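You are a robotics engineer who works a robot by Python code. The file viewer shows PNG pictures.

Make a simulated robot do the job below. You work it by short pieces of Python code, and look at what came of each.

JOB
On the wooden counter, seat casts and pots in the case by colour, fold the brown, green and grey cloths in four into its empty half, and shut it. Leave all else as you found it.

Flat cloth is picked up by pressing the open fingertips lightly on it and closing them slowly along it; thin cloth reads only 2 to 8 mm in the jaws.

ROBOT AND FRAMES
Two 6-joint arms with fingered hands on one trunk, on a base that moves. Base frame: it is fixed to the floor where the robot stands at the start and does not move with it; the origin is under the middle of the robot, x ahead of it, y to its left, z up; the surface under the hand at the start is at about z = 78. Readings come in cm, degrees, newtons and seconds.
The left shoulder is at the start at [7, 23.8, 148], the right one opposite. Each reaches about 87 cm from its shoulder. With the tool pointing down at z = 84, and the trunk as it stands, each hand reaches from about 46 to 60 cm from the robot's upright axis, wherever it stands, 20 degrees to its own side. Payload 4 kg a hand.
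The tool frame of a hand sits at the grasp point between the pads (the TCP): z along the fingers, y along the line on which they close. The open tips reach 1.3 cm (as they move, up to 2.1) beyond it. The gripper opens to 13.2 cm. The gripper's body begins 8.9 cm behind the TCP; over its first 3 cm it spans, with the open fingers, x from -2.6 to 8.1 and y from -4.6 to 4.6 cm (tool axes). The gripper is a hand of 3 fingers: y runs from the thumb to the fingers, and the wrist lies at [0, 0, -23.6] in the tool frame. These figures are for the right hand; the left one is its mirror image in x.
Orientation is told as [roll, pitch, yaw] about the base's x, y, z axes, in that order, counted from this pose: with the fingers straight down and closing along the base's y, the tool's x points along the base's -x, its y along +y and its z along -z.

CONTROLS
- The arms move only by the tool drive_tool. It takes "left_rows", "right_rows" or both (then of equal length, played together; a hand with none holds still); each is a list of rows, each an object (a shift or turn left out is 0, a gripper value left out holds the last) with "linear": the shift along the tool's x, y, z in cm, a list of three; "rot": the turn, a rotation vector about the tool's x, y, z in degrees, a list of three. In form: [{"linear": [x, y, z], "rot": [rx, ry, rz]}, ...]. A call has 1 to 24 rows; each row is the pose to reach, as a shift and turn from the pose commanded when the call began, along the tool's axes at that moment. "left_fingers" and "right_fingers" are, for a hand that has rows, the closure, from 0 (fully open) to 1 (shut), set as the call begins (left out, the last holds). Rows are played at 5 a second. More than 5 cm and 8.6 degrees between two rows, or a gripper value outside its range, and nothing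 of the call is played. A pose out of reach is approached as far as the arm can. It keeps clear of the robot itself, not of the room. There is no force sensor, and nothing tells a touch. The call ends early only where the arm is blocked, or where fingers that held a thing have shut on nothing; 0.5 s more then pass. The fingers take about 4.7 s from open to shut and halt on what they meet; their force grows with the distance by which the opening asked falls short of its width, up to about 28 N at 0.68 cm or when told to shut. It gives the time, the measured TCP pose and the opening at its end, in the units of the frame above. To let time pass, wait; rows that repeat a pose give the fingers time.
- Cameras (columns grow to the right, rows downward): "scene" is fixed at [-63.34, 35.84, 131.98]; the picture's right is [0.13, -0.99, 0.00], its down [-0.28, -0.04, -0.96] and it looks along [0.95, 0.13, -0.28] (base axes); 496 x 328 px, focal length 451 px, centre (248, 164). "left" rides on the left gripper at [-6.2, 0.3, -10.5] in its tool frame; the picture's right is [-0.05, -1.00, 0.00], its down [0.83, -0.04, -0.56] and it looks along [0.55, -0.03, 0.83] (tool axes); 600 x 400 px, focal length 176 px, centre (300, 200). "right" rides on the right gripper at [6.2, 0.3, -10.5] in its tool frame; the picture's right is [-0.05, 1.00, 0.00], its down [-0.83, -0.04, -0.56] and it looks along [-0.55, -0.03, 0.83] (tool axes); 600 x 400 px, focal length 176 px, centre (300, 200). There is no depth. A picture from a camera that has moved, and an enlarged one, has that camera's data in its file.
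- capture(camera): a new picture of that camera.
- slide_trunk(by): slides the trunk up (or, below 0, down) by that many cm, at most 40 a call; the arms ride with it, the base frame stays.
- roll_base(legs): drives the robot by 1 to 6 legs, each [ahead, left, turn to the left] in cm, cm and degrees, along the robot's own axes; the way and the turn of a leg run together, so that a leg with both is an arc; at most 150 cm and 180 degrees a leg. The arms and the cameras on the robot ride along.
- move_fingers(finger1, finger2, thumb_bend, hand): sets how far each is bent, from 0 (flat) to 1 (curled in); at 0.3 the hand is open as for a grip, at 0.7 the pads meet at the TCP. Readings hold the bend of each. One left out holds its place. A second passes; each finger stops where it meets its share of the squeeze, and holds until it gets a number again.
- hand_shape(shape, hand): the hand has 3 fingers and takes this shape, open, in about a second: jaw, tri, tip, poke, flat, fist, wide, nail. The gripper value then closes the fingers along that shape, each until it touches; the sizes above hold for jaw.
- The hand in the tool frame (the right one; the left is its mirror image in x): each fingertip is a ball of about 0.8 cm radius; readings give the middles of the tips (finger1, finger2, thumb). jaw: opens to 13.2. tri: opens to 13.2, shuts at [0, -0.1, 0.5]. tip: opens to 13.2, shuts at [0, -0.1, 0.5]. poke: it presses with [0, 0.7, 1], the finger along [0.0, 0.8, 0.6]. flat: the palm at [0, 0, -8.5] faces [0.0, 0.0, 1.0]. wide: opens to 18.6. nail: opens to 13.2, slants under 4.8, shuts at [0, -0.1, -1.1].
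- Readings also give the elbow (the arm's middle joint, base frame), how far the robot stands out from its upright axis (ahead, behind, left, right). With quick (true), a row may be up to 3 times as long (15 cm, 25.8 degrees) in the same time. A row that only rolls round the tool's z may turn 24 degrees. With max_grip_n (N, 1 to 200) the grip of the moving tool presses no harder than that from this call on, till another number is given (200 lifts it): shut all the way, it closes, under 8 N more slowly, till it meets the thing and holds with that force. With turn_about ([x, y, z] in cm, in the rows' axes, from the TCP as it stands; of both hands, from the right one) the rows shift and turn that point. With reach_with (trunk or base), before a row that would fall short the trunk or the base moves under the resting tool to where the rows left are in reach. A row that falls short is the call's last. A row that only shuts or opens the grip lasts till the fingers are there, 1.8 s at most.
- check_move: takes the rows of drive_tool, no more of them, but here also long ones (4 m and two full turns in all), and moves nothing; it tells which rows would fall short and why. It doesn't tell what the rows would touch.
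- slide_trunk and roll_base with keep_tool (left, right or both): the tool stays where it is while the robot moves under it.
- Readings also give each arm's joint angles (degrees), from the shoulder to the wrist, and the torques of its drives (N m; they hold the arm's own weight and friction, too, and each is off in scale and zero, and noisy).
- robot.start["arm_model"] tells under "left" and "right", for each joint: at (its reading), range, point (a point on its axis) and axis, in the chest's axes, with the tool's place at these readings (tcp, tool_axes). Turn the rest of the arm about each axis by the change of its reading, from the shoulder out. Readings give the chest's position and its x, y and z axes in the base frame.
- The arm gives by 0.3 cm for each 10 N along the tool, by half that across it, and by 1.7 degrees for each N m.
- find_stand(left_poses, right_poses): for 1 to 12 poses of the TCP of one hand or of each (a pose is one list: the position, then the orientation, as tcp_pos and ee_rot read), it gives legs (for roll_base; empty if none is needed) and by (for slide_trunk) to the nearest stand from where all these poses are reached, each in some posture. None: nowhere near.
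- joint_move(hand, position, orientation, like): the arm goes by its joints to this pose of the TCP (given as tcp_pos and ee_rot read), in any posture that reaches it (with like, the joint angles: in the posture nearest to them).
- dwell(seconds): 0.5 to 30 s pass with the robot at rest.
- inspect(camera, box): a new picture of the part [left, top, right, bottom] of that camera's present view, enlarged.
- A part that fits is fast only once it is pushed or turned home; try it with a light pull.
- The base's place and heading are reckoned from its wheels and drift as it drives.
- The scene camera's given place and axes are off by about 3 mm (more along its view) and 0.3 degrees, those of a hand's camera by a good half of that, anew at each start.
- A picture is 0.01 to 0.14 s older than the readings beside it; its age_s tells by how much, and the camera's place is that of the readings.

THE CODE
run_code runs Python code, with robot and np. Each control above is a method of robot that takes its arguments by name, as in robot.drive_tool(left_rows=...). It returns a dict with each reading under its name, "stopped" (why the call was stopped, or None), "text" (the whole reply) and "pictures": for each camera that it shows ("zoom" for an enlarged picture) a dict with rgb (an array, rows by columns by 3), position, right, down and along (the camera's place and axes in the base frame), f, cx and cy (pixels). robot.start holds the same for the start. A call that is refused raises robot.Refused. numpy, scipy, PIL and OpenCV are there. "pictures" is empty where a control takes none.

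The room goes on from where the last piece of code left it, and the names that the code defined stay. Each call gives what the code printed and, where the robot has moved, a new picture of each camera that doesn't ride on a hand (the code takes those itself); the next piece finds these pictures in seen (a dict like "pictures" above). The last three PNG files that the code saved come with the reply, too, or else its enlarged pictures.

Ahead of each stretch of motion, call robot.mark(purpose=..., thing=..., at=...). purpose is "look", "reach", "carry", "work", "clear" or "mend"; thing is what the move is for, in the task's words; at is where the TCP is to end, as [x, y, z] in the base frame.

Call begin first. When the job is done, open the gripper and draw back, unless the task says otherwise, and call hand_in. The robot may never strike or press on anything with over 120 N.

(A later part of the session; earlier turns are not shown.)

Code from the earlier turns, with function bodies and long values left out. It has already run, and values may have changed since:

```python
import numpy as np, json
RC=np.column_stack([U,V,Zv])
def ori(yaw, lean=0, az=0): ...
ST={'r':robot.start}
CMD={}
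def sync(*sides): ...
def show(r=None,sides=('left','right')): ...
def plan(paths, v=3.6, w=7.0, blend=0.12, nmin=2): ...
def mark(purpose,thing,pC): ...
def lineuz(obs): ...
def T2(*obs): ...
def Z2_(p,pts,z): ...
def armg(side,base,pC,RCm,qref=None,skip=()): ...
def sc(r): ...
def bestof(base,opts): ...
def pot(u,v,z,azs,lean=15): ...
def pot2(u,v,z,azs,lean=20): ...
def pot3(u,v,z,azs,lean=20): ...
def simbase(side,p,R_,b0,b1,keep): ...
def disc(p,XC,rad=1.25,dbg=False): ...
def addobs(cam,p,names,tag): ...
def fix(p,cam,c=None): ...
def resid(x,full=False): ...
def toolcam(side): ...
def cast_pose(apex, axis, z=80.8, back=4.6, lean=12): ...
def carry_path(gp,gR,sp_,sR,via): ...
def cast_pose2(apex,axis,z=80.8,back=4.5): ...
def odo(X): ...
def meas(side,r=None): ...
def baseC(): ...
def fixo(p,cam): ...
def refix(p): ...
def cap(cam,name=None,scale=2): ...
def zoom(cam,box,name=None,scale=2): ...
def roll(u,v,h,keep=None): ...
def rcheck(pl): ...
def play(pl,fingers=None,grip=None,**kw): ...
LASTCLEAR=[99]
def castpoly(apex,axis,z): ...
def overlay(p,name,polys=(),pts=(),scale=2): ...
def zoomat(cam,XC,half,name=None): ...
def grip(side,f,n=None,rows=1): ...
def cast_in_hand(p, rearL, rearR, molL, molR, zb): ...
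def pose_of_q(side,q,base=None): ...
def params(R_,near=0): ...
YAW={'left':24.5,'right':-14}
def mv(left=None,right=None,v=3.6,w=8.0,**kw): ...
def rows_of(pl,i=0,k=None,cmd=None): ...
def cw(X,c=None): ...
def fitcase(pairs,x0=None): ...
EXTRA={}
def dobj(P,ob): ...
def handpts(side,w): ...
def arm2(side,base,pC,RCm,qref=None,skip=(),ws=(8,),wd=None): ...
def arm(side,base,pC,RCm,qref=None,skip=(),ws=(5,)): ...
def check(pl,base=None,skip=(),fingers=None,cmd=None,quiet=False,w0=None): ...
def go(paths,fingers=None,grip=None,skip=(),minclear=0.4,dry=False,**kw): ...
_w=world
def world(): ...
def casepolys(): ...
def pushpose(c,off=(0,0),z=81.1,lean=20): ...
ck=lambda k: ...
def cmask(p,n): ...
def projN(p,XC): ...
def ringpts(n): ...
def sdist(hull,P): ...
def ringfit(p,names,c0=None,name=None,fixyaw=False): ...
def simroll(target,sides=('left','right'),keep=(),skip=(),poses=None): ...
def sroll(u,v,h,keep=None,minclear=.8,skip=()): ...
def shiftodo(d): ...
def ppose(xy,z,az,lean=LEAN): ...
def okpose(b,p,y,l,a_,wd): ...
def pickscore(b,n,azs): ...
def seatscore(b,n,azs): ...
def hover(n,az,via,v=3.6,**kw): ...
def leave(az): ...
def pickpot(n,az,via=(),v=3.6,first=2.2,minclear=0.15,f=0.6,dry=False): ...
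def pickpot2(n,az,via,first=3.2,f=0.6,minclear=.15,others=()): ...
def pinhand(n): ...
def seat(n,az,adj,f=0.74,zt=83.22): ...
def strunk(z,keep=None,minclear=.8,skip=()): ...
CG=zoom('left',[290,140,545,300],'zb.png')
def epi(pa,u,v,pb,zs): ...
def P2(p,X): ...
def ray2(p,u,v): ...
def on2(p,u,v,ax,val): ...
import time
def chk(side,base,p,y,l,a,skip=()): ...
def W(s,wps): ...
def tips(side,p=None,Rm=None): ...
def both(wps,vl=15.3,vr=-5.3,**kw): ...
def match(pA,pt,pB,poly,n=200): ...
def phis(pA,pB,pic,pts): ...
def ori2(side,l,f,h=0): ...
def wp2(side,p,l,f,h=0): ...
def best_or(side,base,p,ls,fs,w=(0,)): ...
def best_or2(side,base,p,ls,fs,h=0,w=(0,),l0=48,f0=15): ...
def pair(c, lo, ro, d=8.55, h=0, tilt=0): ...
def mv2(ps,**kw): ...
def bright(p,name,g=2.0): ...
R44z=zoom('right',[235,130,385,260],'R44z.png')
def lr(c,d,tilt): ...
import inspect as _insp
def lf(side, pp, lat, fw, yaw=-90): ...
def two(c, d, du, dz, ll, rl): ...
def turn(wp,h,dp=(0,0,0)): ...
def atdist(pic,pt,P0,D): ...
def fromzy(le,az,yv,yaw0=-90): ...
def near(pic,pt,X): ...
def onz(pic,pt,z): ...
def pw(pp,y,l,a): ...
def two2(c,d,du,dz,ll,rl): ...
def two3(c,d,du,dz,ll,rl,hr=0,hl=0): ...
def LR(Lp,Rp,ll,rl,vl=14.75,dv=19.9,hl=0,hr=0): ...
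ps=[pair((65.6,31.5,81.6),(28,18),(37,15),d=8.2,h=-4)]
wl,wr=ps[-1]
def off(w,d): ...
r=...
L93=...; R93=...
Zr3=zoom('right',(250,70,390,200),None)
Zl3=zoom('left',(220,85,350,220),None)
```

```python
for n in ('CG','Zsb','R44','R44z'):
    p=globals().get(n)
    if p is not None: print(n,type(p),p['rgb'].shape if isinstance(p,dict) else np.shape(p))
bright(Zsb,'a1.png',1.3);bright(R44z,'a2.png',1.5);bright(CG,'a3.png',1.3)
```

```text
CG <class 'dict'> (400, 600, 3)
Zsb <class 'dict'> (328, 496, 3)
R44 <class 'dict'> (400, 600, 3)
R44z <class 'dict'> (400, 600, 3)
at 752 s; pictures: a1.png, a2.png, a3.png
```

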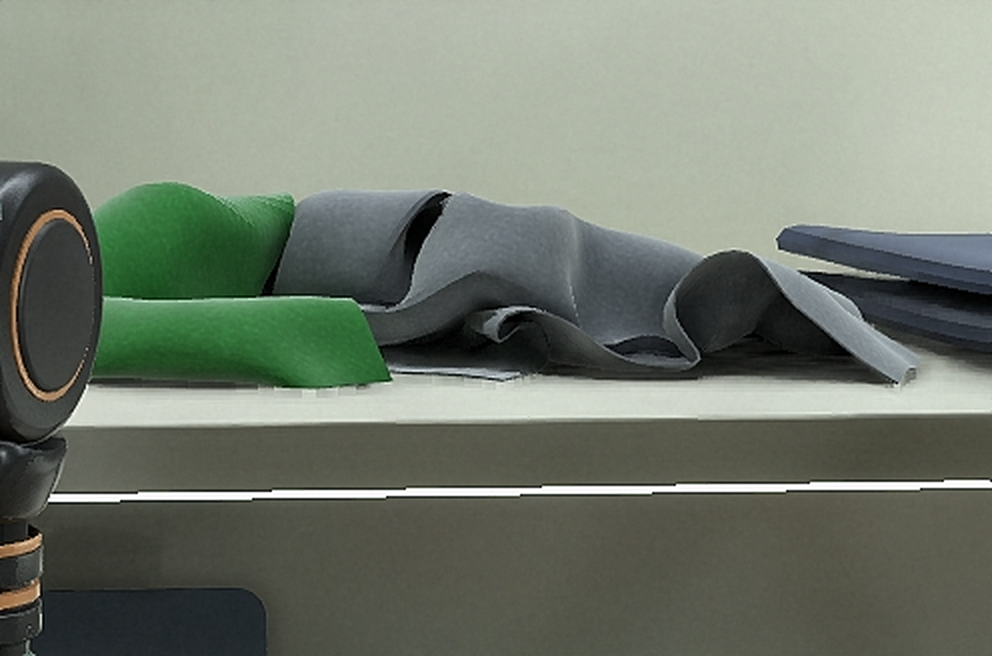

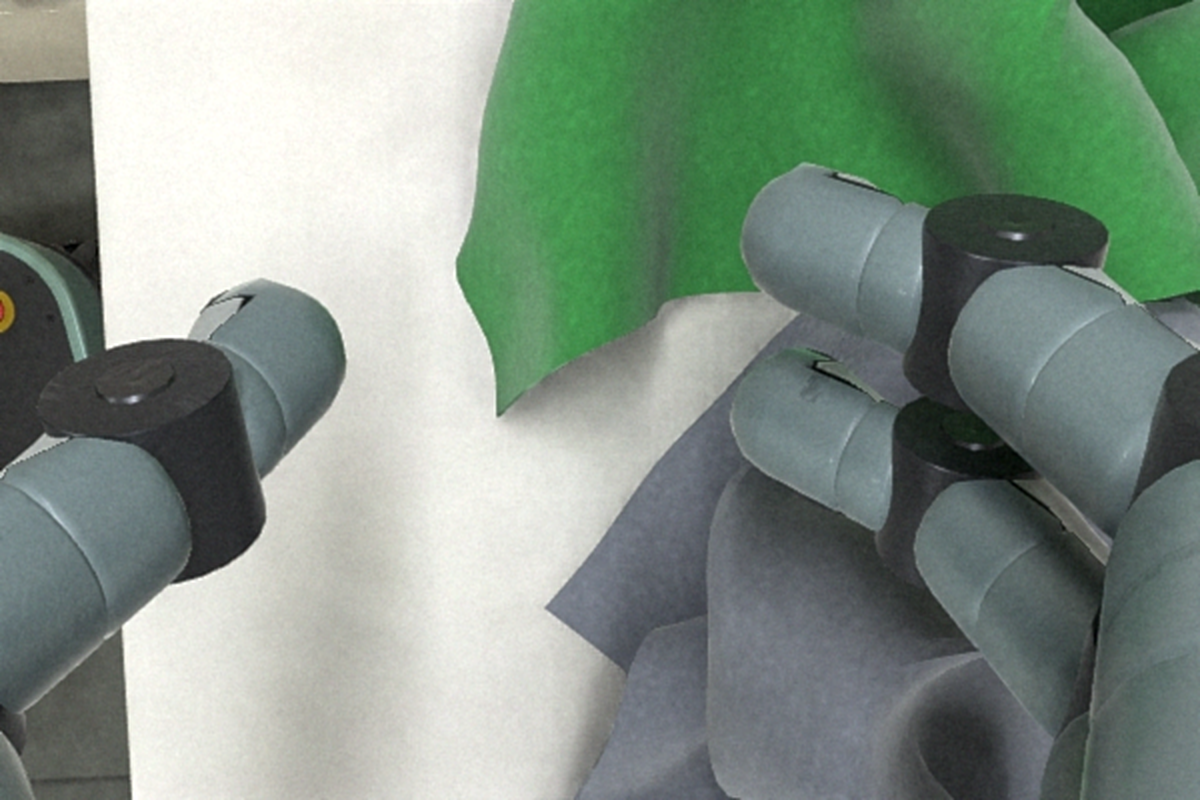

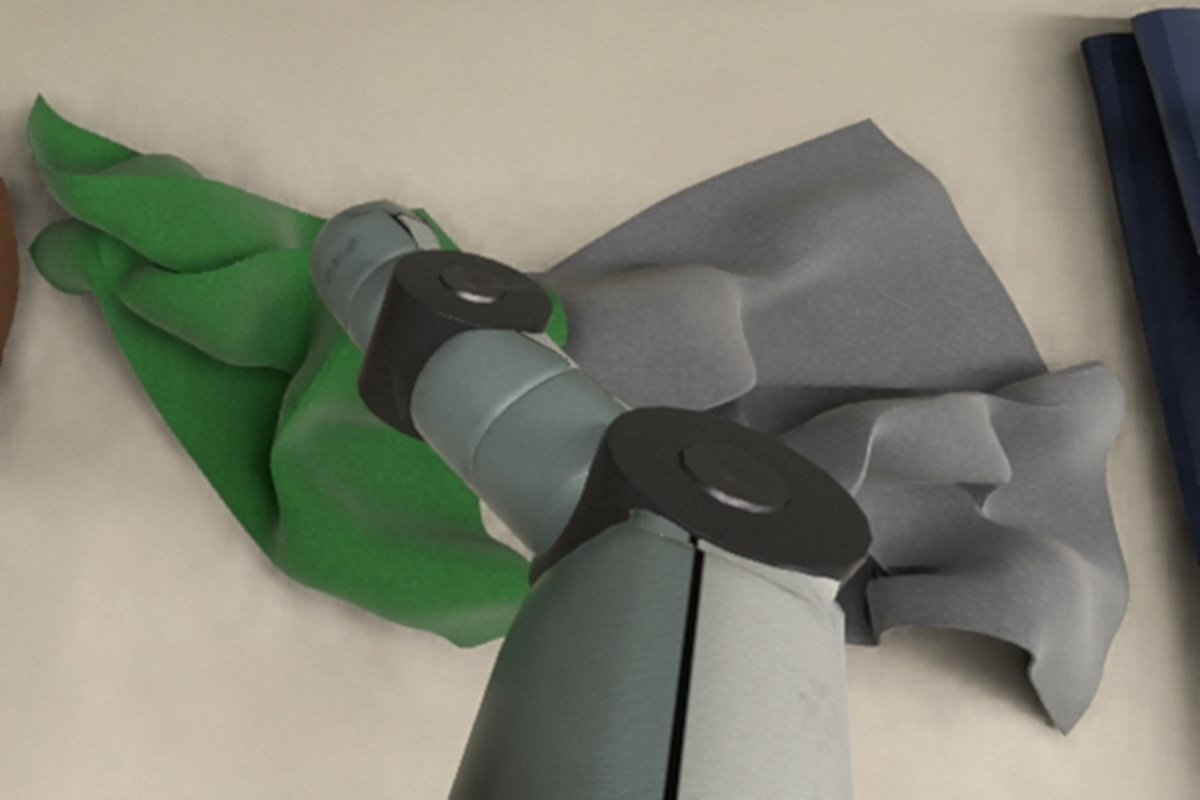

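```python
mark('reach','grey cloth',(42,6,124))
r=sroll(-11,16,0)
if r:
    r=mv(left=[((46,24.8,92),-90,46,-48),((41.5,25,101.7),-90,54,-40)],right=[((46,8.5,92),-90,52,46),((42,6,100.7),-86,61,37)],v=3.0,w=7,fingers={'left':1.0,'right':1-1.9/13.2})
if r:
    r=strunk(146)
    time.sleep(.4)
    S94=cap('scene','S94.png');R94=cap('right','R94.png');L94=cap('left','L94.png')
```

```text
base move left [('cfront', 2.1, 'th0', np.float64(0.25)), ('led', 2.58, 'wrist', np.float64(0.5)), ('shelf', 2.98, 'wrist', np.float64(0.0))] margin 17.8 end [52.71 23.52 88.56]
base move right [('cfront', 2.17, 'th0', np.float64(0.17)), ('cright', 2.28, 'th0', np.float64(0.25)), ('led', 4.23, 'wrist', np.float64(0.25))] margin 3.2 end [50.66 11.61 88.52]
t 753.8 stopped None base [-10.9  16.    0.  122.7]
  left [52.7  23.4  88.65] z [ 0.17 -0.51 -0.84] y [ 0.93 -0.18  0.31] w 1.5 q [38.5, -5.6, 0.0, 73.5, 26.1, -97.9, -5.8] err [0. 0. 0.]
  right [50.74 11.58 88.56] z [ 0.32  0.55 -0.77] y [ 0.95 -0.18  0.26] w 1.55 q [27.8, -9.9, 0.0, 87.4, 23.6, -92.0, 14.6] err [0. 0. 0.]
left 8 rows; [('led', 2.6, 'wrist', 1), ('shelf', 2.86, 'wrist', 1)] margin (-2.4, 8, array([ 12., -10.,   0., 131.,  23., -98.,  11.])) dq 12 end [ 12. -10.   0. 131.  23. -98.  11.]
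right 8 rows; [] margin (0.8, 3, array([ 17.,  -9.,   0., 104.,  26., -88.,   9.])) dq 8 end [  5.  -6.   0. 132.  28. -85.   5.]
NOT RUN: left hand would fall short: row 7, 8 (row 7: the arm would meet the robot's body; short by 0.4 cm and 0.0 degrees; the last pose is in reach with the trunk moved by 5.0 cm; with reach_with the robot looks for a place from which the rows are in reach)
at 754 s; pictures: scene
```

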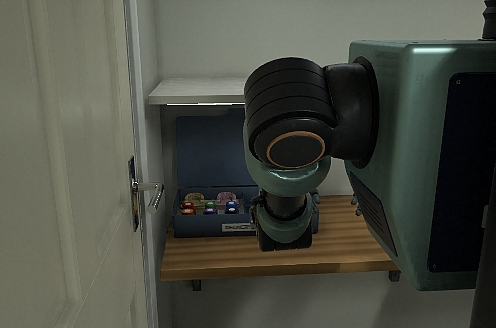

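```python
show(); print(YAW)
for s in ('left','right'): print(params(CMD[s][1],-90))
```

```text
t 753.8 stopped None base [-10.9  16.    0.  122.7]
  left [52.7  23.4  88.65] z [ 0.17 -0.51 -0.84] y [ 0.93 -0.18  0.31] w 1.5 q [38.5, -5.6, 0.0, 73.5, 26.1, -97.9, -5.8] err [0. 0. 0.]
  right [50.74 11.58 88.56] z [ 0.32  0.55 -0.77] y [ 0.95 -0.18  0.26] w 1.55 q [27.8, -9.9, 0.0, 87.4, 23.6, -92.0, 14.6] err [0. 0. 0.]
{'left': np.float64(-105.62636569692889), 'right': np.float64(-95.98639585180645)}
(np.float64(-105.62636569692887), np.float64(32.835570369984396), np.float64(-71.29335041746447))
(np.float64(-95.98639585180644), np.float64(39.5487871175728), np.float64(60.11037392743149))
at 754 s; pictures: none, as the robot has not moved
```

```python
Lw=[((47,25,92.5),-98,44,-58),((42.5,27.5,101.7),-90,56,-42)]
Rw=[((46,8.5,92),-90,52,46),((42,6,100.7),-86,61,37)]
mv(left=Lw,right=Rw,fingers={'left':1.0,'right':1-1.9/13.2},dry=True)
print(LASTCLEAR)
b=(-10.9,16,0,146)
for p,y,l,a in [((60.5,23.2,118.8),-90,45,-30),((60.5,23.2,118.8),-90,55,-20),((50,23,118.8),-90,50,-30),((47,20,118),-90,70,-20)]:
    print(chk('left',b,p,y,l,a))
print(chk('right',b,(56,9.9,119.7),-86,60,35))
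```

```text
left 7 rows; [('led', 2.49, 'wrist', 1), ('shelf', 2.76, 'wrist', 1)] margin (15.5, 7, array([ 13.,   4.,   0., 129.,  37., -91.,  19.])) dq 12 end [ 13.   4.   0. 129.  37. -91.  19.]
right 7 rows; [] margin (0.9, 2, array([ 18.,  -9.,   0., 103.,  26., -88.,  10.])) dq 10 end [  5.  -6.   0. 132.  28. -85.   5.]
[2.49]
(array([ 37., -12.,   0.,  82.,   9., -78.,   5.]), 5.3, -1.71, ('shelf', 'th0'))
(array([ 28., -16.,   0.,  89.,   2., -65.,   1.]), -8.7, -1.86, ('shelf', 'th1'))
(array([ 16., -19.,   0., 111.,   6., -84.,  -0.]), -19.4, -0.38, ('shelf', 'th0'))
(array([ -7., -37.,   0., 117.,   9., -50., -28.]), -55.6, 1.6, ('shelf', 'f0'))
(array([ 22., -12.,   0.,  98.,  21., -70.,  -3.]), -2.6, -1.76, ('shelf', 'th0'))
at 754 s; pictures: scene
```

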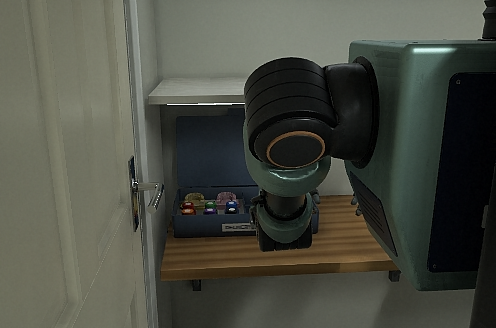

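```python
for n,p in (('a',CG),('b',Zsb),('c',R44z)):
    print(n,p['rgb'].shape,np.array(p['position'])@RC, p['along']@RC, p['f'])
    bright(p,'/tmp/g_%s.png'%n,1.3)
```

```text
a (400, 600, 3) [ 57.6   36.98 148.34] [ 0.23  0.11 -0.97] 415.3
b (328, 496, 3) [-54.18  48.78 131.97] [ 0.96 -0.08 -0.28] 1862.4
c (400, 600, 3) [ 55.92  23.05 137.39] [ 0.01 -0.03 -1.  ] 543.1
at 754 s; pictures: g_a.png, g_b.png, g_c.png
```

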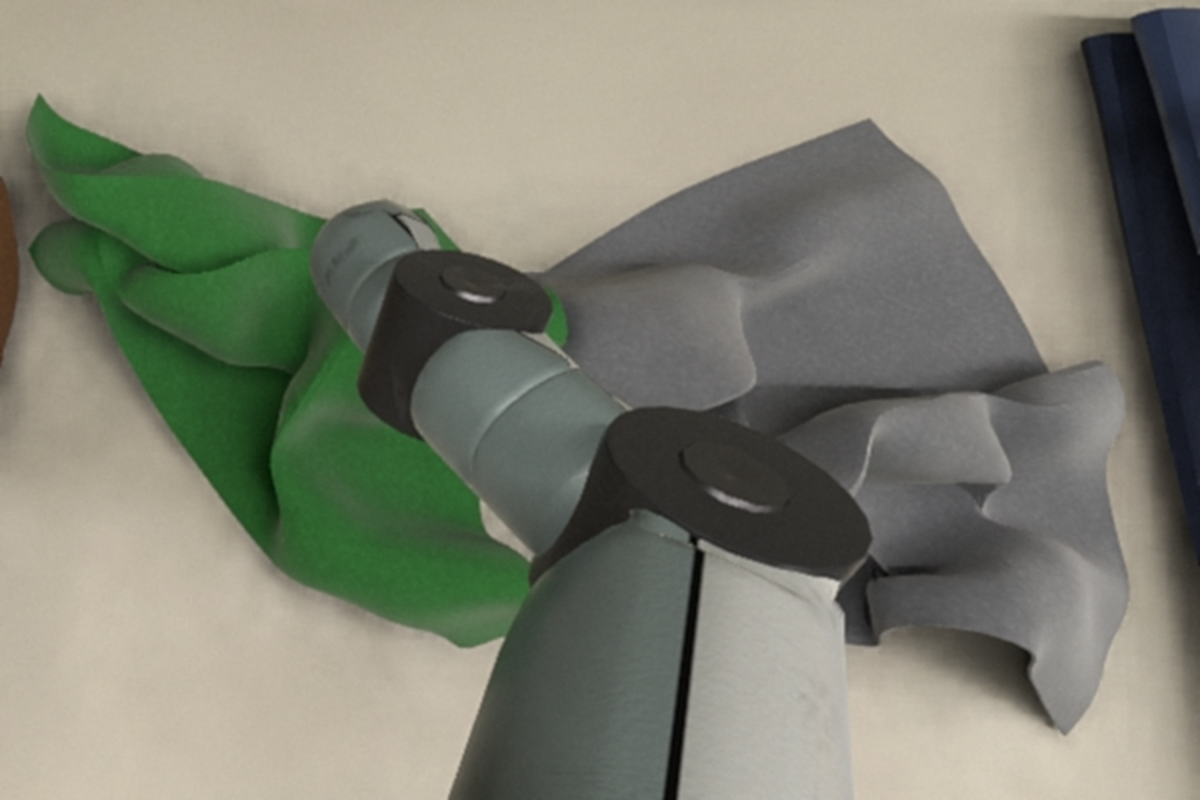

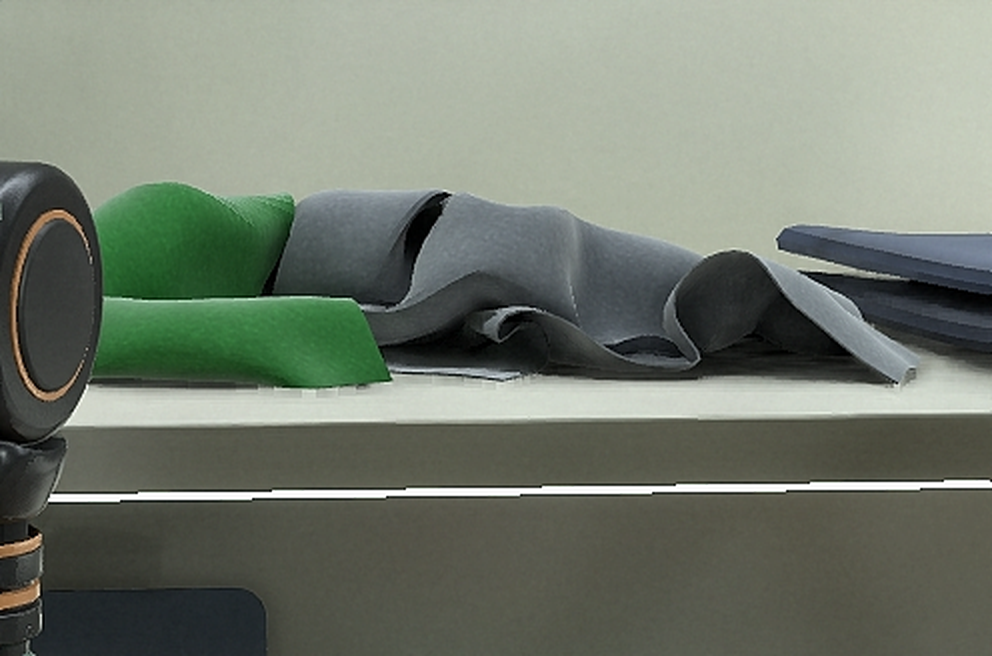

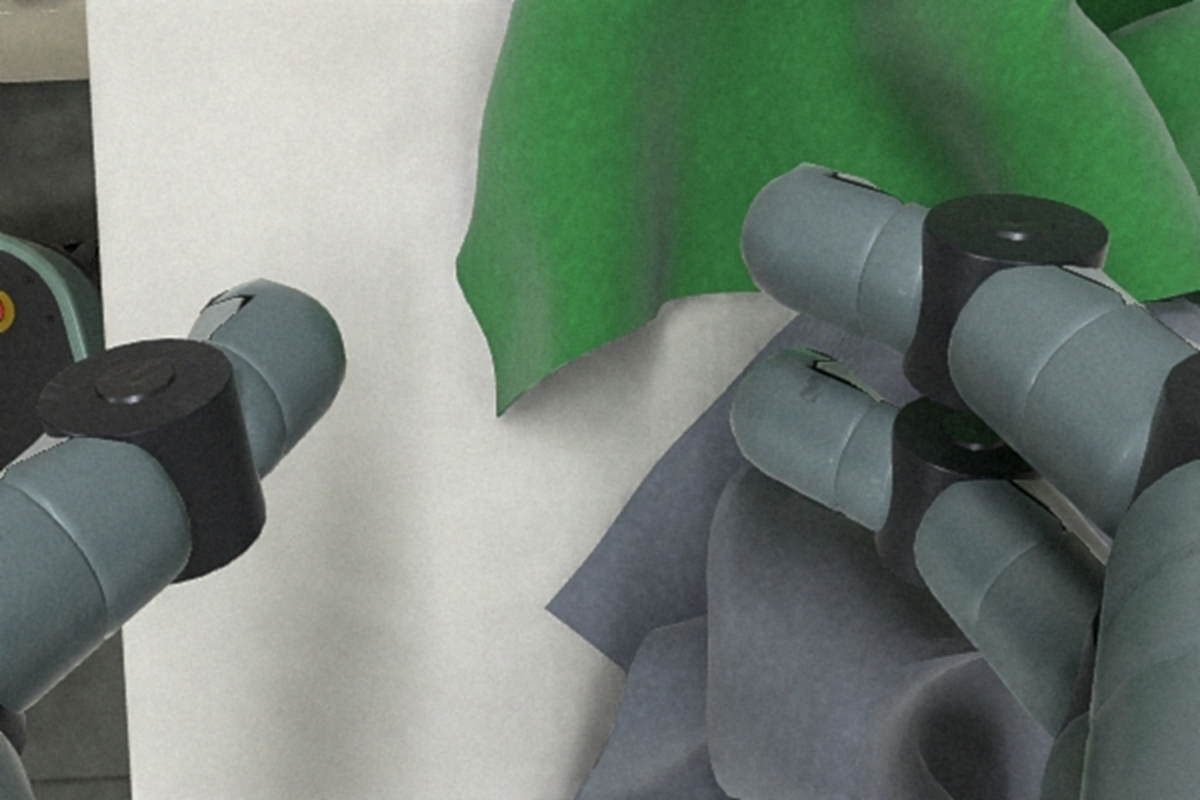

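```python
Lp=[((60.5,23.2,119),-90,40,-45),((50,22,119),-90,40,-50),((46,20.5,118.2),-90,70,-35),((46,20.5,118.2),-90,60,-50),((38,24,121),-90,55,-55)]
Rp=[((50,6,120),-86,60,35),((56,9.9,119.7),-86,60,35),((47,5,121),-86,58,42),((38,3.5,121),-90,55,55)]
for bu in (-11,-16,-20):
  for bv in (12,14,16):
    for bz in (141,146):
        b=(bu,bv,0,bz)
        f=lambda s,x:(lambda o:None if o is None else o[1])(chk(s,b,*x))
        print(b,[f('left',x) for x in Lp],[f('right',x) for x in Rp])
```

```text
(-11, 12, 0, 141) [20.8, 9.0, 1.6, 21.1, 13.5] [-15.1, -17.1, -2.0, 12.9]
(-11, 12, 0, 146) [20.8, 15.3, 3.7, 20.5, 16.4] [-13.6, -16.8, -1.9, 15.8]
(-11, 14, 0, 141) [18.1, 9.0, -11.8, 10.0, 13.1] [-4.2, -9.6, 10.1, 13.1]
(-11, 14, 0, 146) [18.3, 8.6, -7.9, 10.4, 16.0] [-3.6, -9.7, 9.2, 16.0]
(-11, 16, 0, 141) [15.5, 3.6, -24.9, -1.0, 12.9] [6.9, -1.8, 22.2, 13.6]
(-11, 16, 0, 146) [15.7, 0.9, -19.3, 0.4, 15.8] [6.5, -2.4, 20.4, 16.4]
(-16, 12, 0, 141) [21.2, 14.8, 5.3, 23.4, 22.2] [-4.3, -3.8, 6.0, 17.1]
(-16, 12, 0, 146) [21.2, 19.9, 6.6, 21.5, 26.6] [-4.5, -4.6, 4.7, 20.2]
(-16, 14, 0, 141) [19.0, 15.1, -4.9, 14.8, 19.3] [4.2, 2.1, 15.2, 19.6]
(-16, 14, 0, 146) [19.1, 16.6, -2.5, 13.5, 25.4] [3.3, 1.0, 13.4, 25.6]
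(-16, 16, 0, 141) [16.9, 12.6, -14.9, 6.3, 16.8] [12.7, 8.2, 24.2, 22.5]
(-16, 16, 0, 146) [17.0, 10.5, -11.5, 5.6, 19.0] [11.3, 6.8, 22.1, 26.6]
(-20, 12, 0, 141) [6.4, 20.1, 8.8, 24.0, 22.5] [4.1, 5.0, 12.6, 19.5]
(-20, 12, 0, 146) [-1.2, 20.4, 8.4, 23.9, 28.0] [2.7, 4.4, 10.3, 21.7]
(-20, 14, 0, 141) [5.4, 17.6, 0.4, 19.3, 20.8] [11.1, 9.9, 20.1, 20.9]
(-20, 14, 0, 146) [-3.1, 17.8, 0.8, 17.2, 26.5] [9.2, 9.1, 17.4, 26.6]
(-20, 16, 0, 141) [3.4, 15.0, -7.9, 12.3, 19.3] [18.1, 14.7, 24.0, 22.7]
(-20, 16, 0, 146) [-8.6, 15.2, -6.8, 10.6, 20.7] [15.9, 14.0, 23.9, 28.1]
at 754 s; pictures: none, as the robot has not moved
```

```python
mark('reach','grey cloth',(44,3.5,121.5))
r=sroll(-16.3,14.6,0)
if r:
    r=mv(left=[((44.5,24.5,95),-98,40,-58),((43.5,26.5,102.5),-90,46,-46)],right=[((44,6.5,94),-91,50,47),((43.5,3.5,100.5),-86,61,37)],fingers={'left':1.0,'right':1-1.9/13.2})
if r: r=strunk(143.5)
if r:
    pL=cap('left','/tmp/L.png');pR=cap('right','/tmp/R.png')
```

```text
base move left [('led', 2.49, 'wrist', np.float64(0.0)), ('shelf', 2.88, 'wrist', np.float64(0.0)), ('cfront', 3.82, 'f0', np.float64(0.0))] margin 17.5 end [47.3  21.95 88.65]
base move right [('shelf', 5.91, 'wrist', np.float64(0.0)), ('led', 5.92, 'wrist', np.float64(0.0)), ('counter', 8.96, 'th0', np.float64(0.0))] margin 3.5 end [45.33 10.13 88.56]
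t 755.3 stopped None base [-16.3  14.6   0.  122.7]
  left [47.29 21.97 88.66] z [ 0.17 -0.51 -0.84] y [ 0.93 -0.18  0.31] w 1.5 q [38.5, -5.6, 0.0, 73.4, 26.1, -97.9, -5.8] err [0. 0. 0.]
  right [45.32 10.15 88.57] z [ 0.32  0.55 -0.77] y [ 0.95 -0.18  0.26] w 1.55 q [27.8, -9.9, 0.0, 87.3, 23.6, -91.9, 14.6] err [0. 0. 0.]
left 6 rows; [] margin (12.9, 6, array([  30.,    1.,    0.,  110.,   33., -102.,   18.])) dq 10 end [  30.    1.    0.  110.   33. -102.   18.]
right 6 rows; [] margin (3.5, 1, array([ 27., -10.,   0.,  89.,  24., -91.,  14.])) dq 8 end [ 15.  -1.   0. 118.  31. -80.   6.]
t 757.1 stopped None base [-16.3  14.6   0.  122.7]
  left [ 43.53  26.49 102.5 ] z [ 0.5  -0.52 -0.69] y [0.85 0.15 0.5 ] w 0.0 q [30.2, 0.9, 0.0, 110.4, 33.1, -102.3, 18.3] err [ 0.03 -0.01  0.  ]
  right [ 43.51   3.5  100.51] z [ 0.7   0.53 -0.49] y [ 0.65 -0.19  0.73] w 1.93 q [15.4, -0.4, 0.0, 117.9, 32.2, -80.1, 6.2] err [0.01 0.   0.01]
base move left [('shelf', 2.59, 'f1', np.float64(0.58)), ('led', 3.31, 'f1', np.float64(0.5)), ('handle', 13.11, 'fore', np.float64(0.0))] margin 12.9 end [ 43.5   26.5  123.28]
base move right [('shelf', 2.11, 'f0', np.float64(0.75)), ('led', 2.85, 'f0', np.float64(0.75)), ('navy', 8.81, 'f0', np.float64(0.83))] margin 15.7 end [ 43.5    3.5  121.28]
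t 760.2 stopped None base [-16.3  14.6   0.  143.5]
  left [ 43.55  26.55 123.2 ] z [ 0.5  -0.52 -0.69] y [0.85 0.15 0.5 ] w 0.0 q [30.1, 1.0, 0.0, 110.4, 33.1, -102.3, 18.3] err [0. 0. 0.]
  right [ 43.52   3.56 121.16] z [ 0.7   0.53 -0.49] y [ 0.65 -0.19  0.73] w 1.93 q [15.2, -0.6, 0.0, 118.0, 32.0, -80.0, 6.1] err [0. 0. 0.]
at 760 s; pictures: scene, L.png, R.png
```

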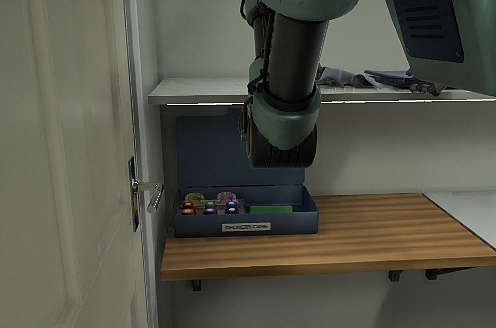

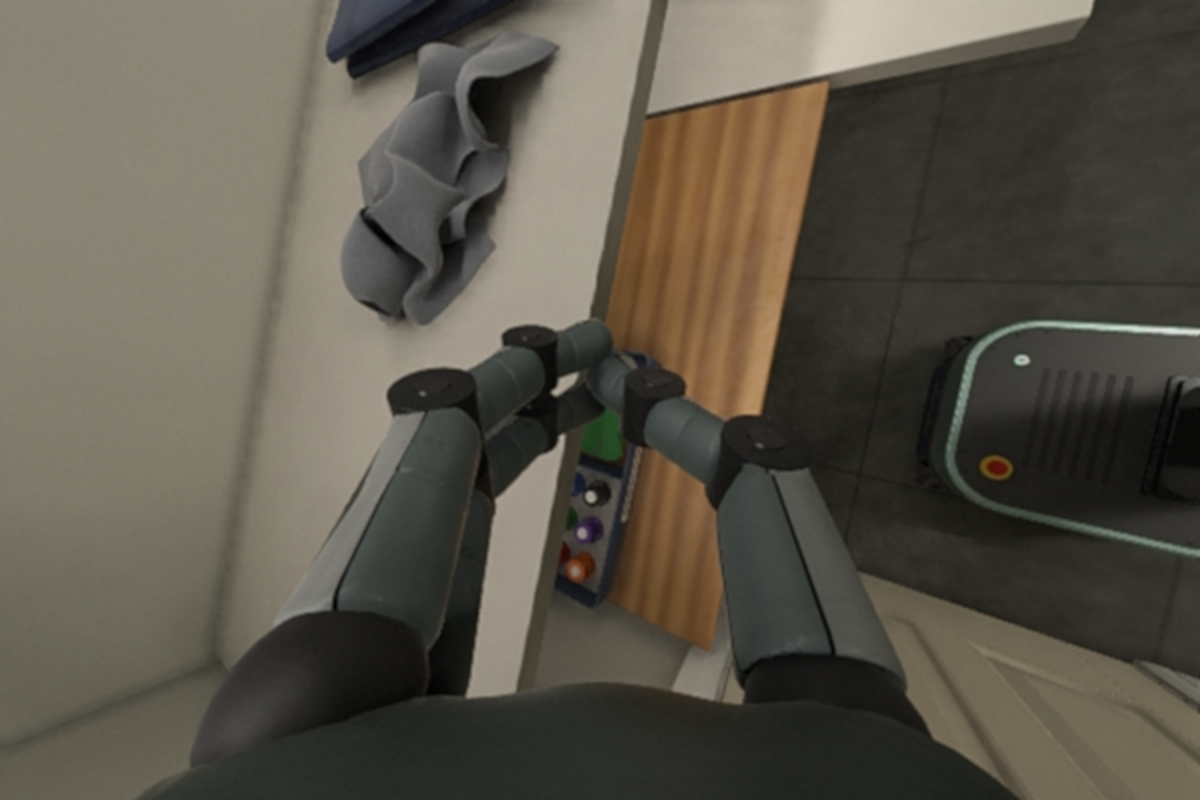

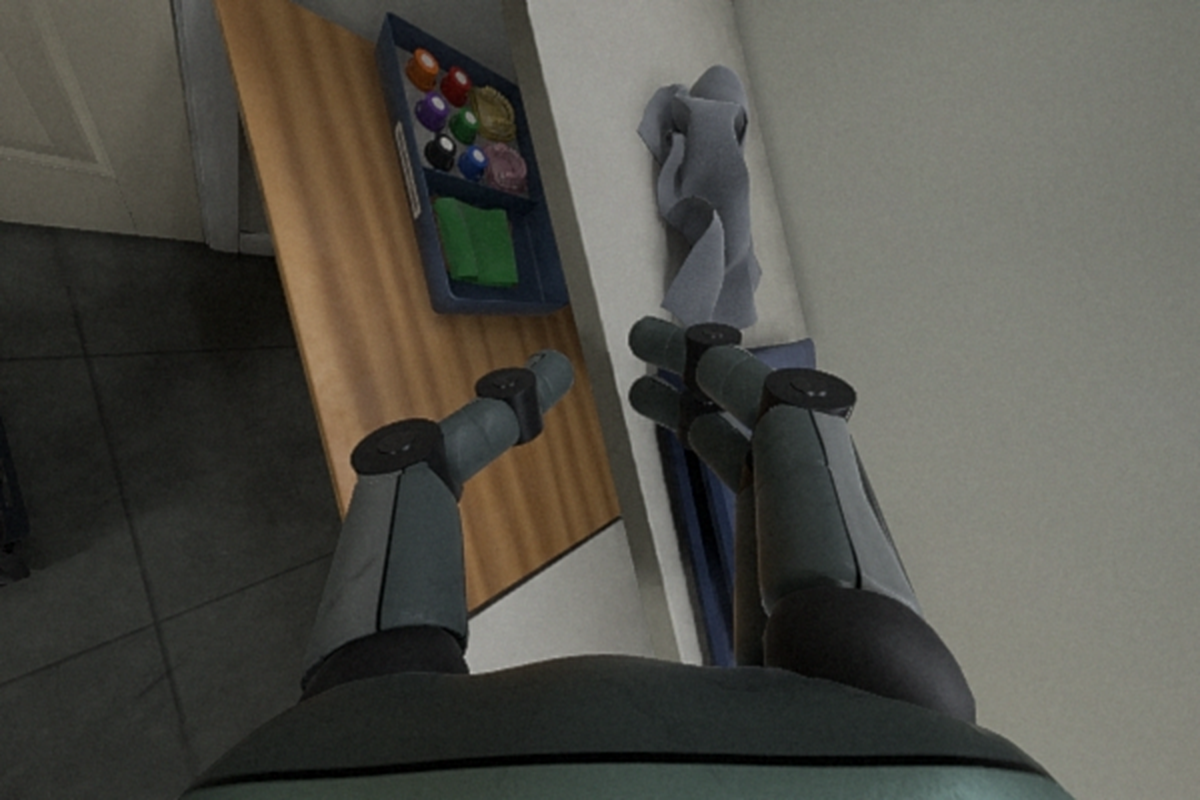

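```python
gL=zoom('left',(105,0,360,170));bright(gL,'/tmp/gL.png',1.5)
gR=zoom('right',(240,20,465,170));bright(gR,'/tmp/gR.png',1.7)
gS=zoom('scene',(300,50,390,110));bright(gS,'/tmp/gS.png',1.7)
```

```text
at 760 s; pictures: gL.png, gR.png, gS.png
```

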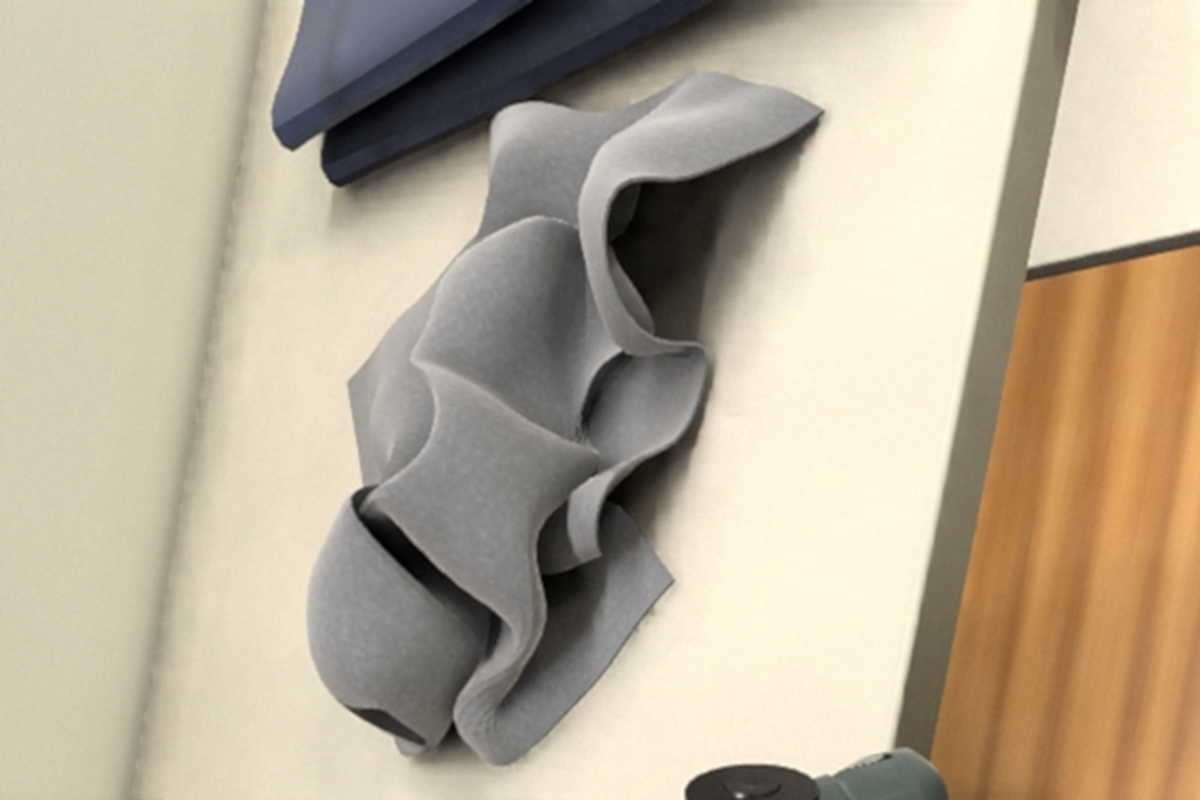

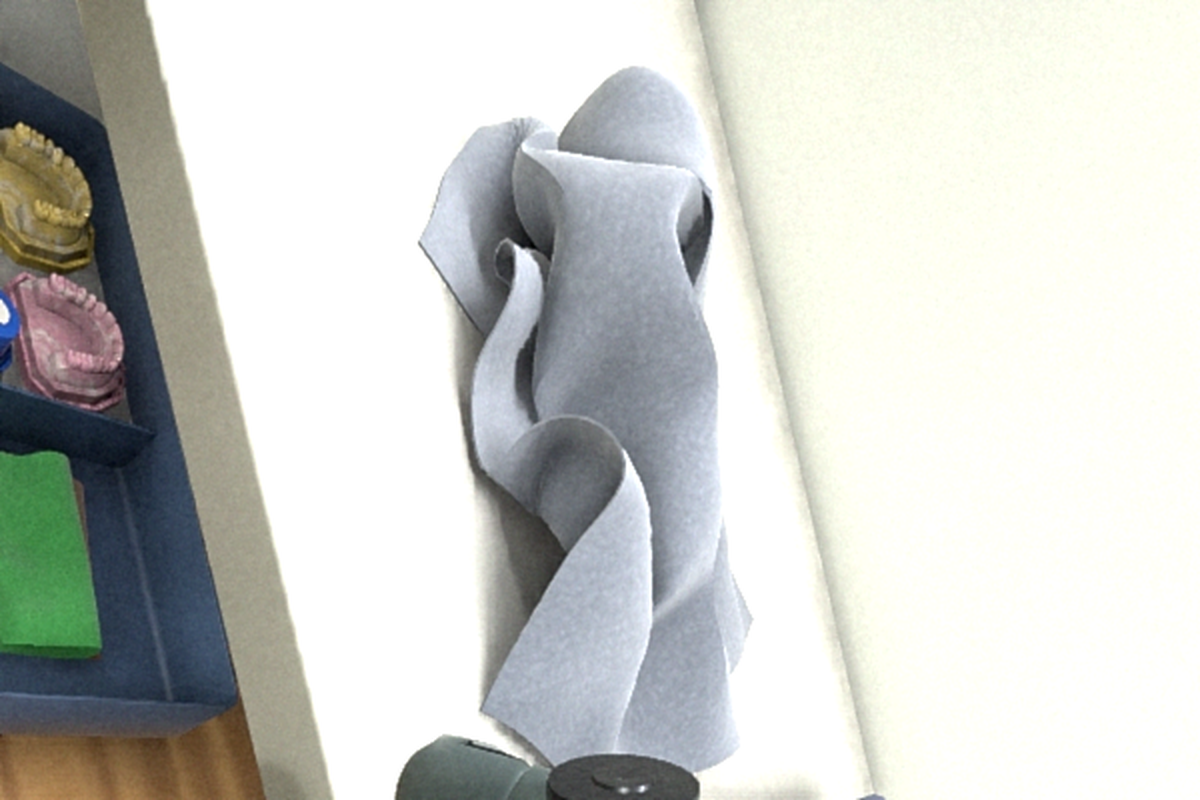

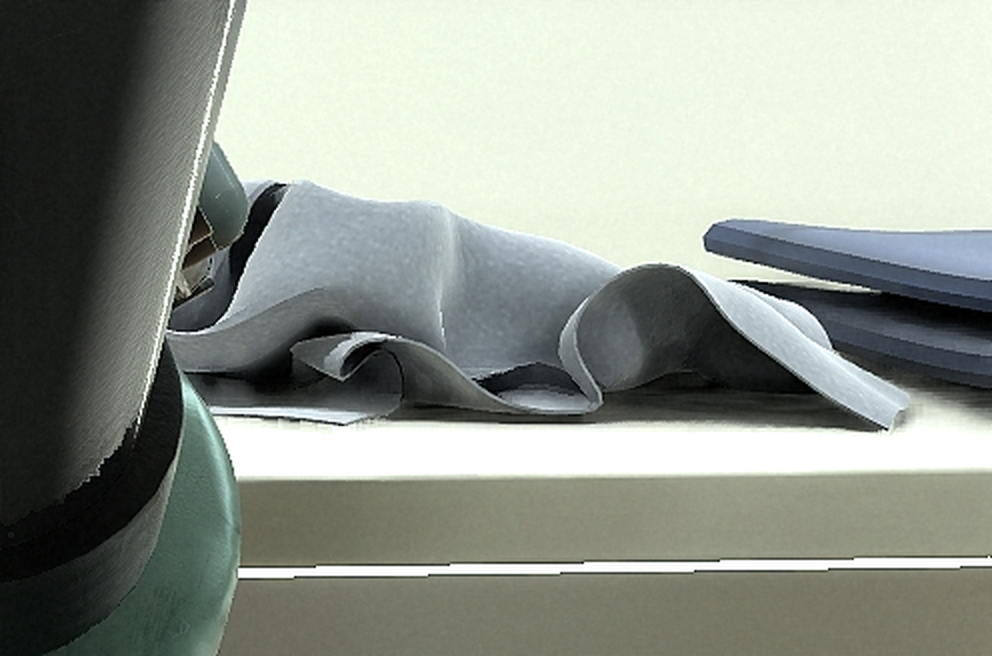

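```python
print('c1',T2((gL,823,111),(gR,482,709)),T2((gL,823,111),(gR,482,709),(gS,892,430)))
print('c2',T2((gL,675,581),(gR,419,242)),T2((gL,675,581),(gR,419,242),(gS,346,423)))
print('kink',T2((gL,600,556),(gS,343,379)))
print('back',T2((gL,348,383),(gR,752,622)))
print('arch',T2((gL,640,182),(gS,690,280)), T2((gL,690,178),(gR,600,510)))
for p in [(823,111),(780,92),(740,80),(705,70),(675,581),(640,625),(600,678),(560,720),(520,757),(495,765),(620,508),(650,550),(603,590),(575,620),(540,665),(500,715)]:
    print(p,on2(gL,*p,2,118.1).round(2))
print()
for p in [(482,709),(520,738),(550,763),(419,242),(440,180),(475,130),(515,120),(450,285),(485,330)]:
    print(p,on2(gR,*p,2,118.1).round(2))
# navy
for p in [(340,186),(450,140),(560,80),(700,5)]: print('navy',on2(gL,*p,2,118.1).round(2))
print([ (k,v[2:]) for k,v in world().items() if k in('navy','shelf')])
```

```text
c1 (array([ 53.68,   7.64, 118.06]), [0.17, 0.17]) (array([ 53.66,   7.56, 118.04]), [0.17, 0.19, 0.13])
c2 (array([ 55.83,  19.4 , 118.  ]), [0.19, 0.19]) (array([ 55.78,  19.36, 118.04]), [0.22, 0.18, 0.06])
kink (array([ 57.59,  19.06, 118.82]), [0.12, 0.12])
back (array([ 74.66,  11.65, 118.07]), [0.2, 0.2])
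arch (array([ 55.53,  11.7 , 121.16]), [0.05, 0.05]) (array([ 55.  ,  11.11, 120.85]), [0.49, 0.49])
(823, 111) [ 53.41   7.9  118.1 ]
(780, 92) [ 55.     6.96 118.1 ]
(740, 80) [ 56.55   6.19 118.1 ]
(705, 70) [ 57.99   5.49 118.1 ]
(675, 581) [ 55.43  19.57 118.1 ]
(640, 625) [ 56.43  20.75 118.1 ]
(600, 678) [ 57.61  22.23 118.1 ]
(560, 720) [ 58.95  23.49 118.1 ]
(520, 757) [ 60.4   24.68 118.1 ]
(495, 765) [ 61.49  25.02 118.1 ]
(620, 508) [ 58.1   17.48 118.1 ]
(650, 550) [ 56.59  18.71 118.1 ]
(603, 590) [ 58.17  19.77 118.1 ]
(575, 620) [ 59.11  20.62 118.1 ]
(540, 665) [ 60.27  21.95 118.1 ]
(500, 715) [ 61.7   23.51 118.1 ]

(482, 709) [ 53.93   7.64 118.1 ]
(520, 738) [ 55.34   6.96 118.1 ]
(550, 763) [ 56.52   6.32 118.1 ]
(419, 242) [ 56.04  19.43 118.1 ]
(440, 180) [ 57.87  21.78 118.1 ]
(475, 130) [ 60.62  24.42 118.1 ]
(515, 120) [ 63.54  26.13 118.1 ]
(450, 285) [ 57.1   18.74 118.1 ]
(485, 330) [ 58.43  18.01 118.1 ]
navy [ 77.33   3.93 118.1 ]
navy [ 70.16   4.11 118.1 ]
navy [ 64.51   3.79 118.1 ]
navy [ 58.69   3.5  118.1 ]
[('shelf', (array([  48.3, -150. ,  116. ]), array([ 88. ,  62.3, 118. ]))), ('navy', (array([ 55., -20., 118.]), array([ 82. ,   4. , 122.5])))]
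at 760 s; pictures: none, as the robot has not moved
```

```python
C1=np.array([53.67,7.6,118.05]);eF=np.array([1.85,4.1,3.1]);eF/=np.linalg.norm(eF);eR=np.array([.9,-.43,0]);eR-=eF*(eR@eF);eR/=np.linalg.norm(eR);nR=np.cross(eR,eF)
print(eF,eR,nR, ST['r']['right_fingertips'],ST['r']['left_fingertips'])
th=np.array(ST['r']['right_fingertips'][2])
def scoop(T,le,az,yv):
    y,l,a=fromzy(le,az,yv);R_=ori(y,l,a);return (np.array(T)-R_@th,y,l,a)
for az in (8,14,20):
  for le in (58,62):
    w=scoop((55.2,9.35,118.8),le,az,nR)
    R_=ori(*w[1:]);P=w[0]+0.5*R_[:,2]
    o=[]
    for bv in (19,21,23):
        q,m,out,_,_=arm2('right',(-16.3,bv,0,143.5),w[0],R_,ws=(1.9,));o.append((bv,m,out['shelf'],out['navy']))
    print(az,le,np.round(w[0],2),np.round(w[1:],0),'a,b,n',np.round([(P-C1)@eR,(P-C1)@eF,(P-C1)@nR],2),o)
for bv in (19,21,23):
    b=(-16.3,bv,0,143.5)
    print(bv,[chk('left',b,*x)[1] for x in [((60,23,119.3),-90,50,-55),((60,23,119.3),-90,55,-62),((50,32,119.3),-90,50,-55),((46.3,30,118),-90,70,-30),((46.3,29,118),-90,70,-40)]])
```

```text
[0.34 0.75 0.57] [ 0.91 -0.42  0.01] [-0.24 -0.51  0.82] [[1.17, 1.82, 0.52], [-1.11, 1.84, 0.46], [-0.04, -1.9, 0.4]] [[-1.23, 0.37, 0.53], [1.2, 0.51, 0.45], [0.02, -0.45, 0.23]]
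8 58 [ 55.79   8.19 120.24] [-124.   58.    8.] a,b,n [2.06 2.44 0.63] [(19, -12.6, (0.03, 'th0'), (0.14, 'f1')), (21, -5.9, (0.03, 'th0'), (0.14, 'f1')), (23, 1.1, (0.03, 'th0'), (0.14, 'f1'))]
8 62 [ 55.71   8.24 120.31] [-121.   62.    8.] a,b,n [1.98 2.51 0.7 ] [(19, -15.0, (0.04, 'th0'), (0.27, 'f1')), (21, -8.1, (0.04, 'th0'), (0.27, 'f1')), (23, -0.9, (0.04, 'th0'), (0.27, 'f1'))]
14 58 [ 55.92   8.28 120.25] [-117.   58.   14.] a,b,n [2.11 2.59 0.54] [(19, -4.7, (0.03, 'th0'), (0.24, 'f1')), (21, 2.1, (0.03, 'th0'), (0.24, 'f1')), (23, 9.0, (0.03, 'th0'), (0.24, 'f1'))]
14 62 [ 55.83   8.33 120.33] [-114.   62.   14.] a,b,n [2.02 2.66 0.62] [(19, -6.6, (0.04, 'th0'), (0.38, 'f1')), (21, 0.4, (0.04, 'th0'), (0.38, 'f1')), (23, 7.5, (0.04, 'th0'), (0.38, 'f1'))]
20 58 [ 56.03   8.4  120.28] [-109.   58.   20.] a,b,n [2.13 2.76 0.46] [(19, 3.1, (0.03, 'th0'), (0.44, 'f1')), (21, 9.9, (0.03, 'th0'), (0.44, 'f1')), (23, 16.7, (0.03, 'th0'), (0.44, 'f1'))]
20 62 [ 55.93   8.45 120.36] [-107.   62.   20.] a,b,n [2.03 2.83 0.54] [(19, 1.8, (0.05, 'th0'), (0.58, 'f1')), (21, 8.7, (0.05, 'th0'), (0.58, 'f1')), (23, 15.7, (0.05, 'th0'), (0.58, 'f1'))]
19 [17.9, 20.5, 25.6, 10.1, 20.6]
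21 [15.9, 18.5, 25.4, 0.2, 11.6]
23 [13.8, 16.5, 23.3, -9.6, 2.7]
at 760 s; pictures: none, as the robot has not moved
```

```python
for p in [(657,430),(680,560),(703,660)]: print('navy front',on2(pR,*p,2,118.1).round(1))
print(T2((gL,290,148),(pR,813,340)), T2((gL,290,148),(gS,706,240)))
zn=zoom('scene',(350,55,440,115));bright(zn,'/tmp/zn.png',1.7)
zr=zoom('right',(290,130,470,250));bright(zr,'/tmp/zr.png',1.7)
```

```text
navy front [ 50.6   0.6 118.1]
navy front [ 49.9  -6.5 118.1]
navy front [ 49.9 -12.  118.1]
(array([ 77.57,   3.79, 120.26]), [0.56, 0.56]) (array([ 76.72,   4.23, 120.07]), [0.14, 0.14])
at 760 s; pictures: zn.png, zr.png
```

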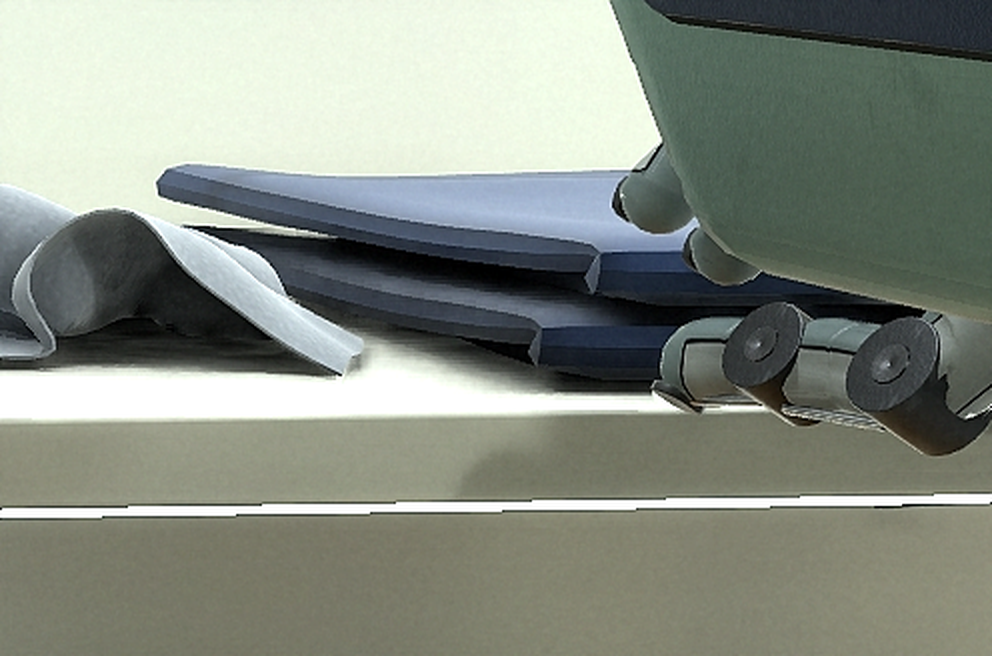

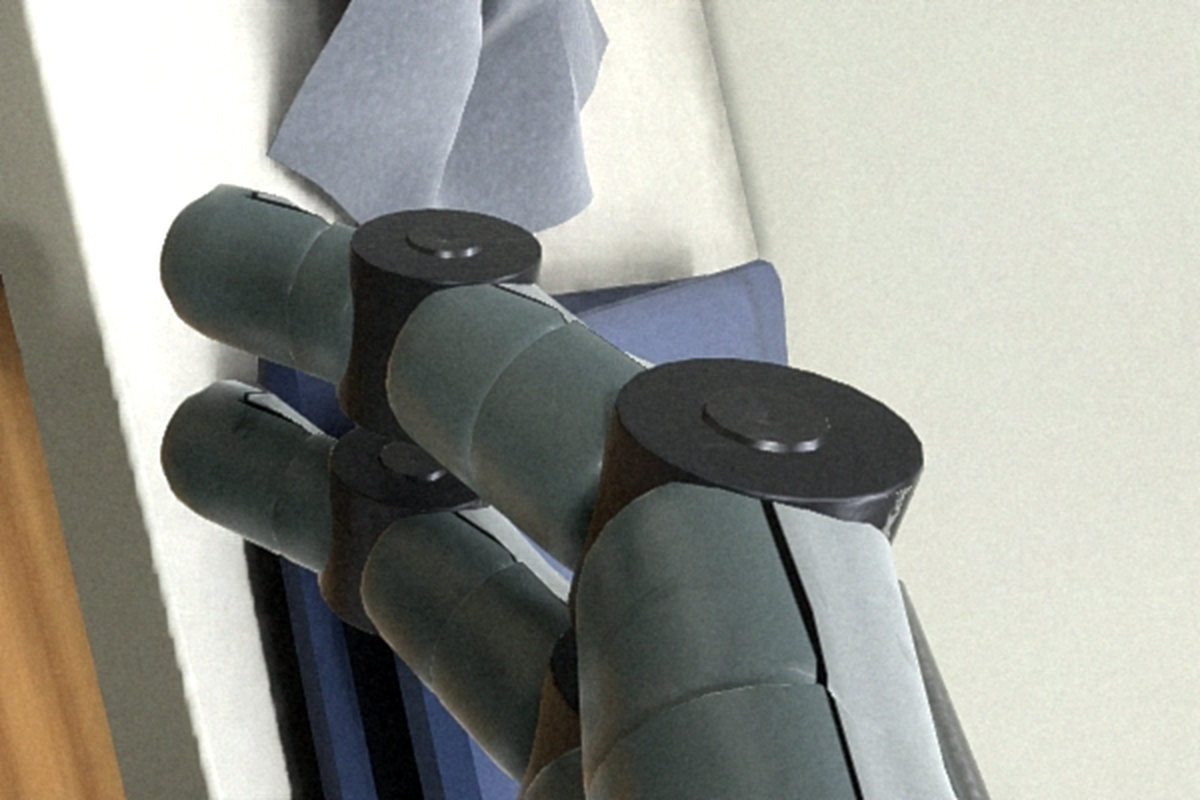

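```python
print([on2(zn,*p,0,51.5).round(1) for p in [(538,330),(535,365),(596,245),(592,293)]], T2((zr,259,360),(zn,535,362)))
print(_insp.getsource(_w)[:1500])
print(EXTRA)
```

```text
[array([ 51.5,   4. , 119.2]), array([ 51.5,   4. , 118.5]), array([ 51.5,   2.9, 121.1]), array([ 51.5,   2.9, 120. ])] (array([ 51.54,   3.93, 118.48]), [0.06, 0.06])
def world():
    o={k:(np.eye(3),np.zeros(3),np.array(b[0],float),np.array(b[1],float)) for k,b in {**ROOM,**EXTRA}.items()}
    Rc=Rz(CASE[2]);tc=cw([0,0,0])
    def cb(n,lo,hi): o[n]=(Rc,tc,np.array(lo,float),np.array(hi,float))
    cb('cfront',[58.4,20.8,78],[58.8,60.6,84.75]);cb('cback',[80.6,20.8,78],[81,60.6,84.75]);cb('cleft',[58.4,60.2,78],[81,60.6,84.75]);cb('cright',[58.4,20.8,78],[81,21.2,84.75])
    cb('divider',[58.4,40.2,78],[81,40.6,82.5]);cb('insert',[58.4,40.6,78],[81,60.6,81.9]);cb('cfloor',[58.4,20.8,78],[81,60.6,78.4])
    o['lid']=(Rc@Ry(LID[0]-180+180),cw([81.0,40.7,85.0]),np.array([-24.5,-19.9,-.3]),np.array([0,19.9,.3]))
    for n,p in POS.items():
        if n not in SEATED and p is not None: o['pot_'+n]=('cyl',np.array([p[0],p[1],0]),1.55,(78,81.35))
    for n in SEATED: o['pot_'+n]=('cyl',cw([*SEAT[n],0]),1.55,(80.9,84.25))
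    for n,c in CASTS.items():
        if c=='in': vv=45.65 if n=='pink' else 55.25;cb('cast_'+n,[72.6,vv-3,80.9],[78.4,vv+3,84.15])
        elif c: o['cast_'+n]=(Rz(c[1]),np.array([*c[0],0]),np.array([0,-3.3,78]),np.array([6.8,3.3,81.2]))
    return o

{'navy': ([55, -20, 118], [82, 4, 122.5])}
at 760 s; pictures: none, as the robot has not moved
```

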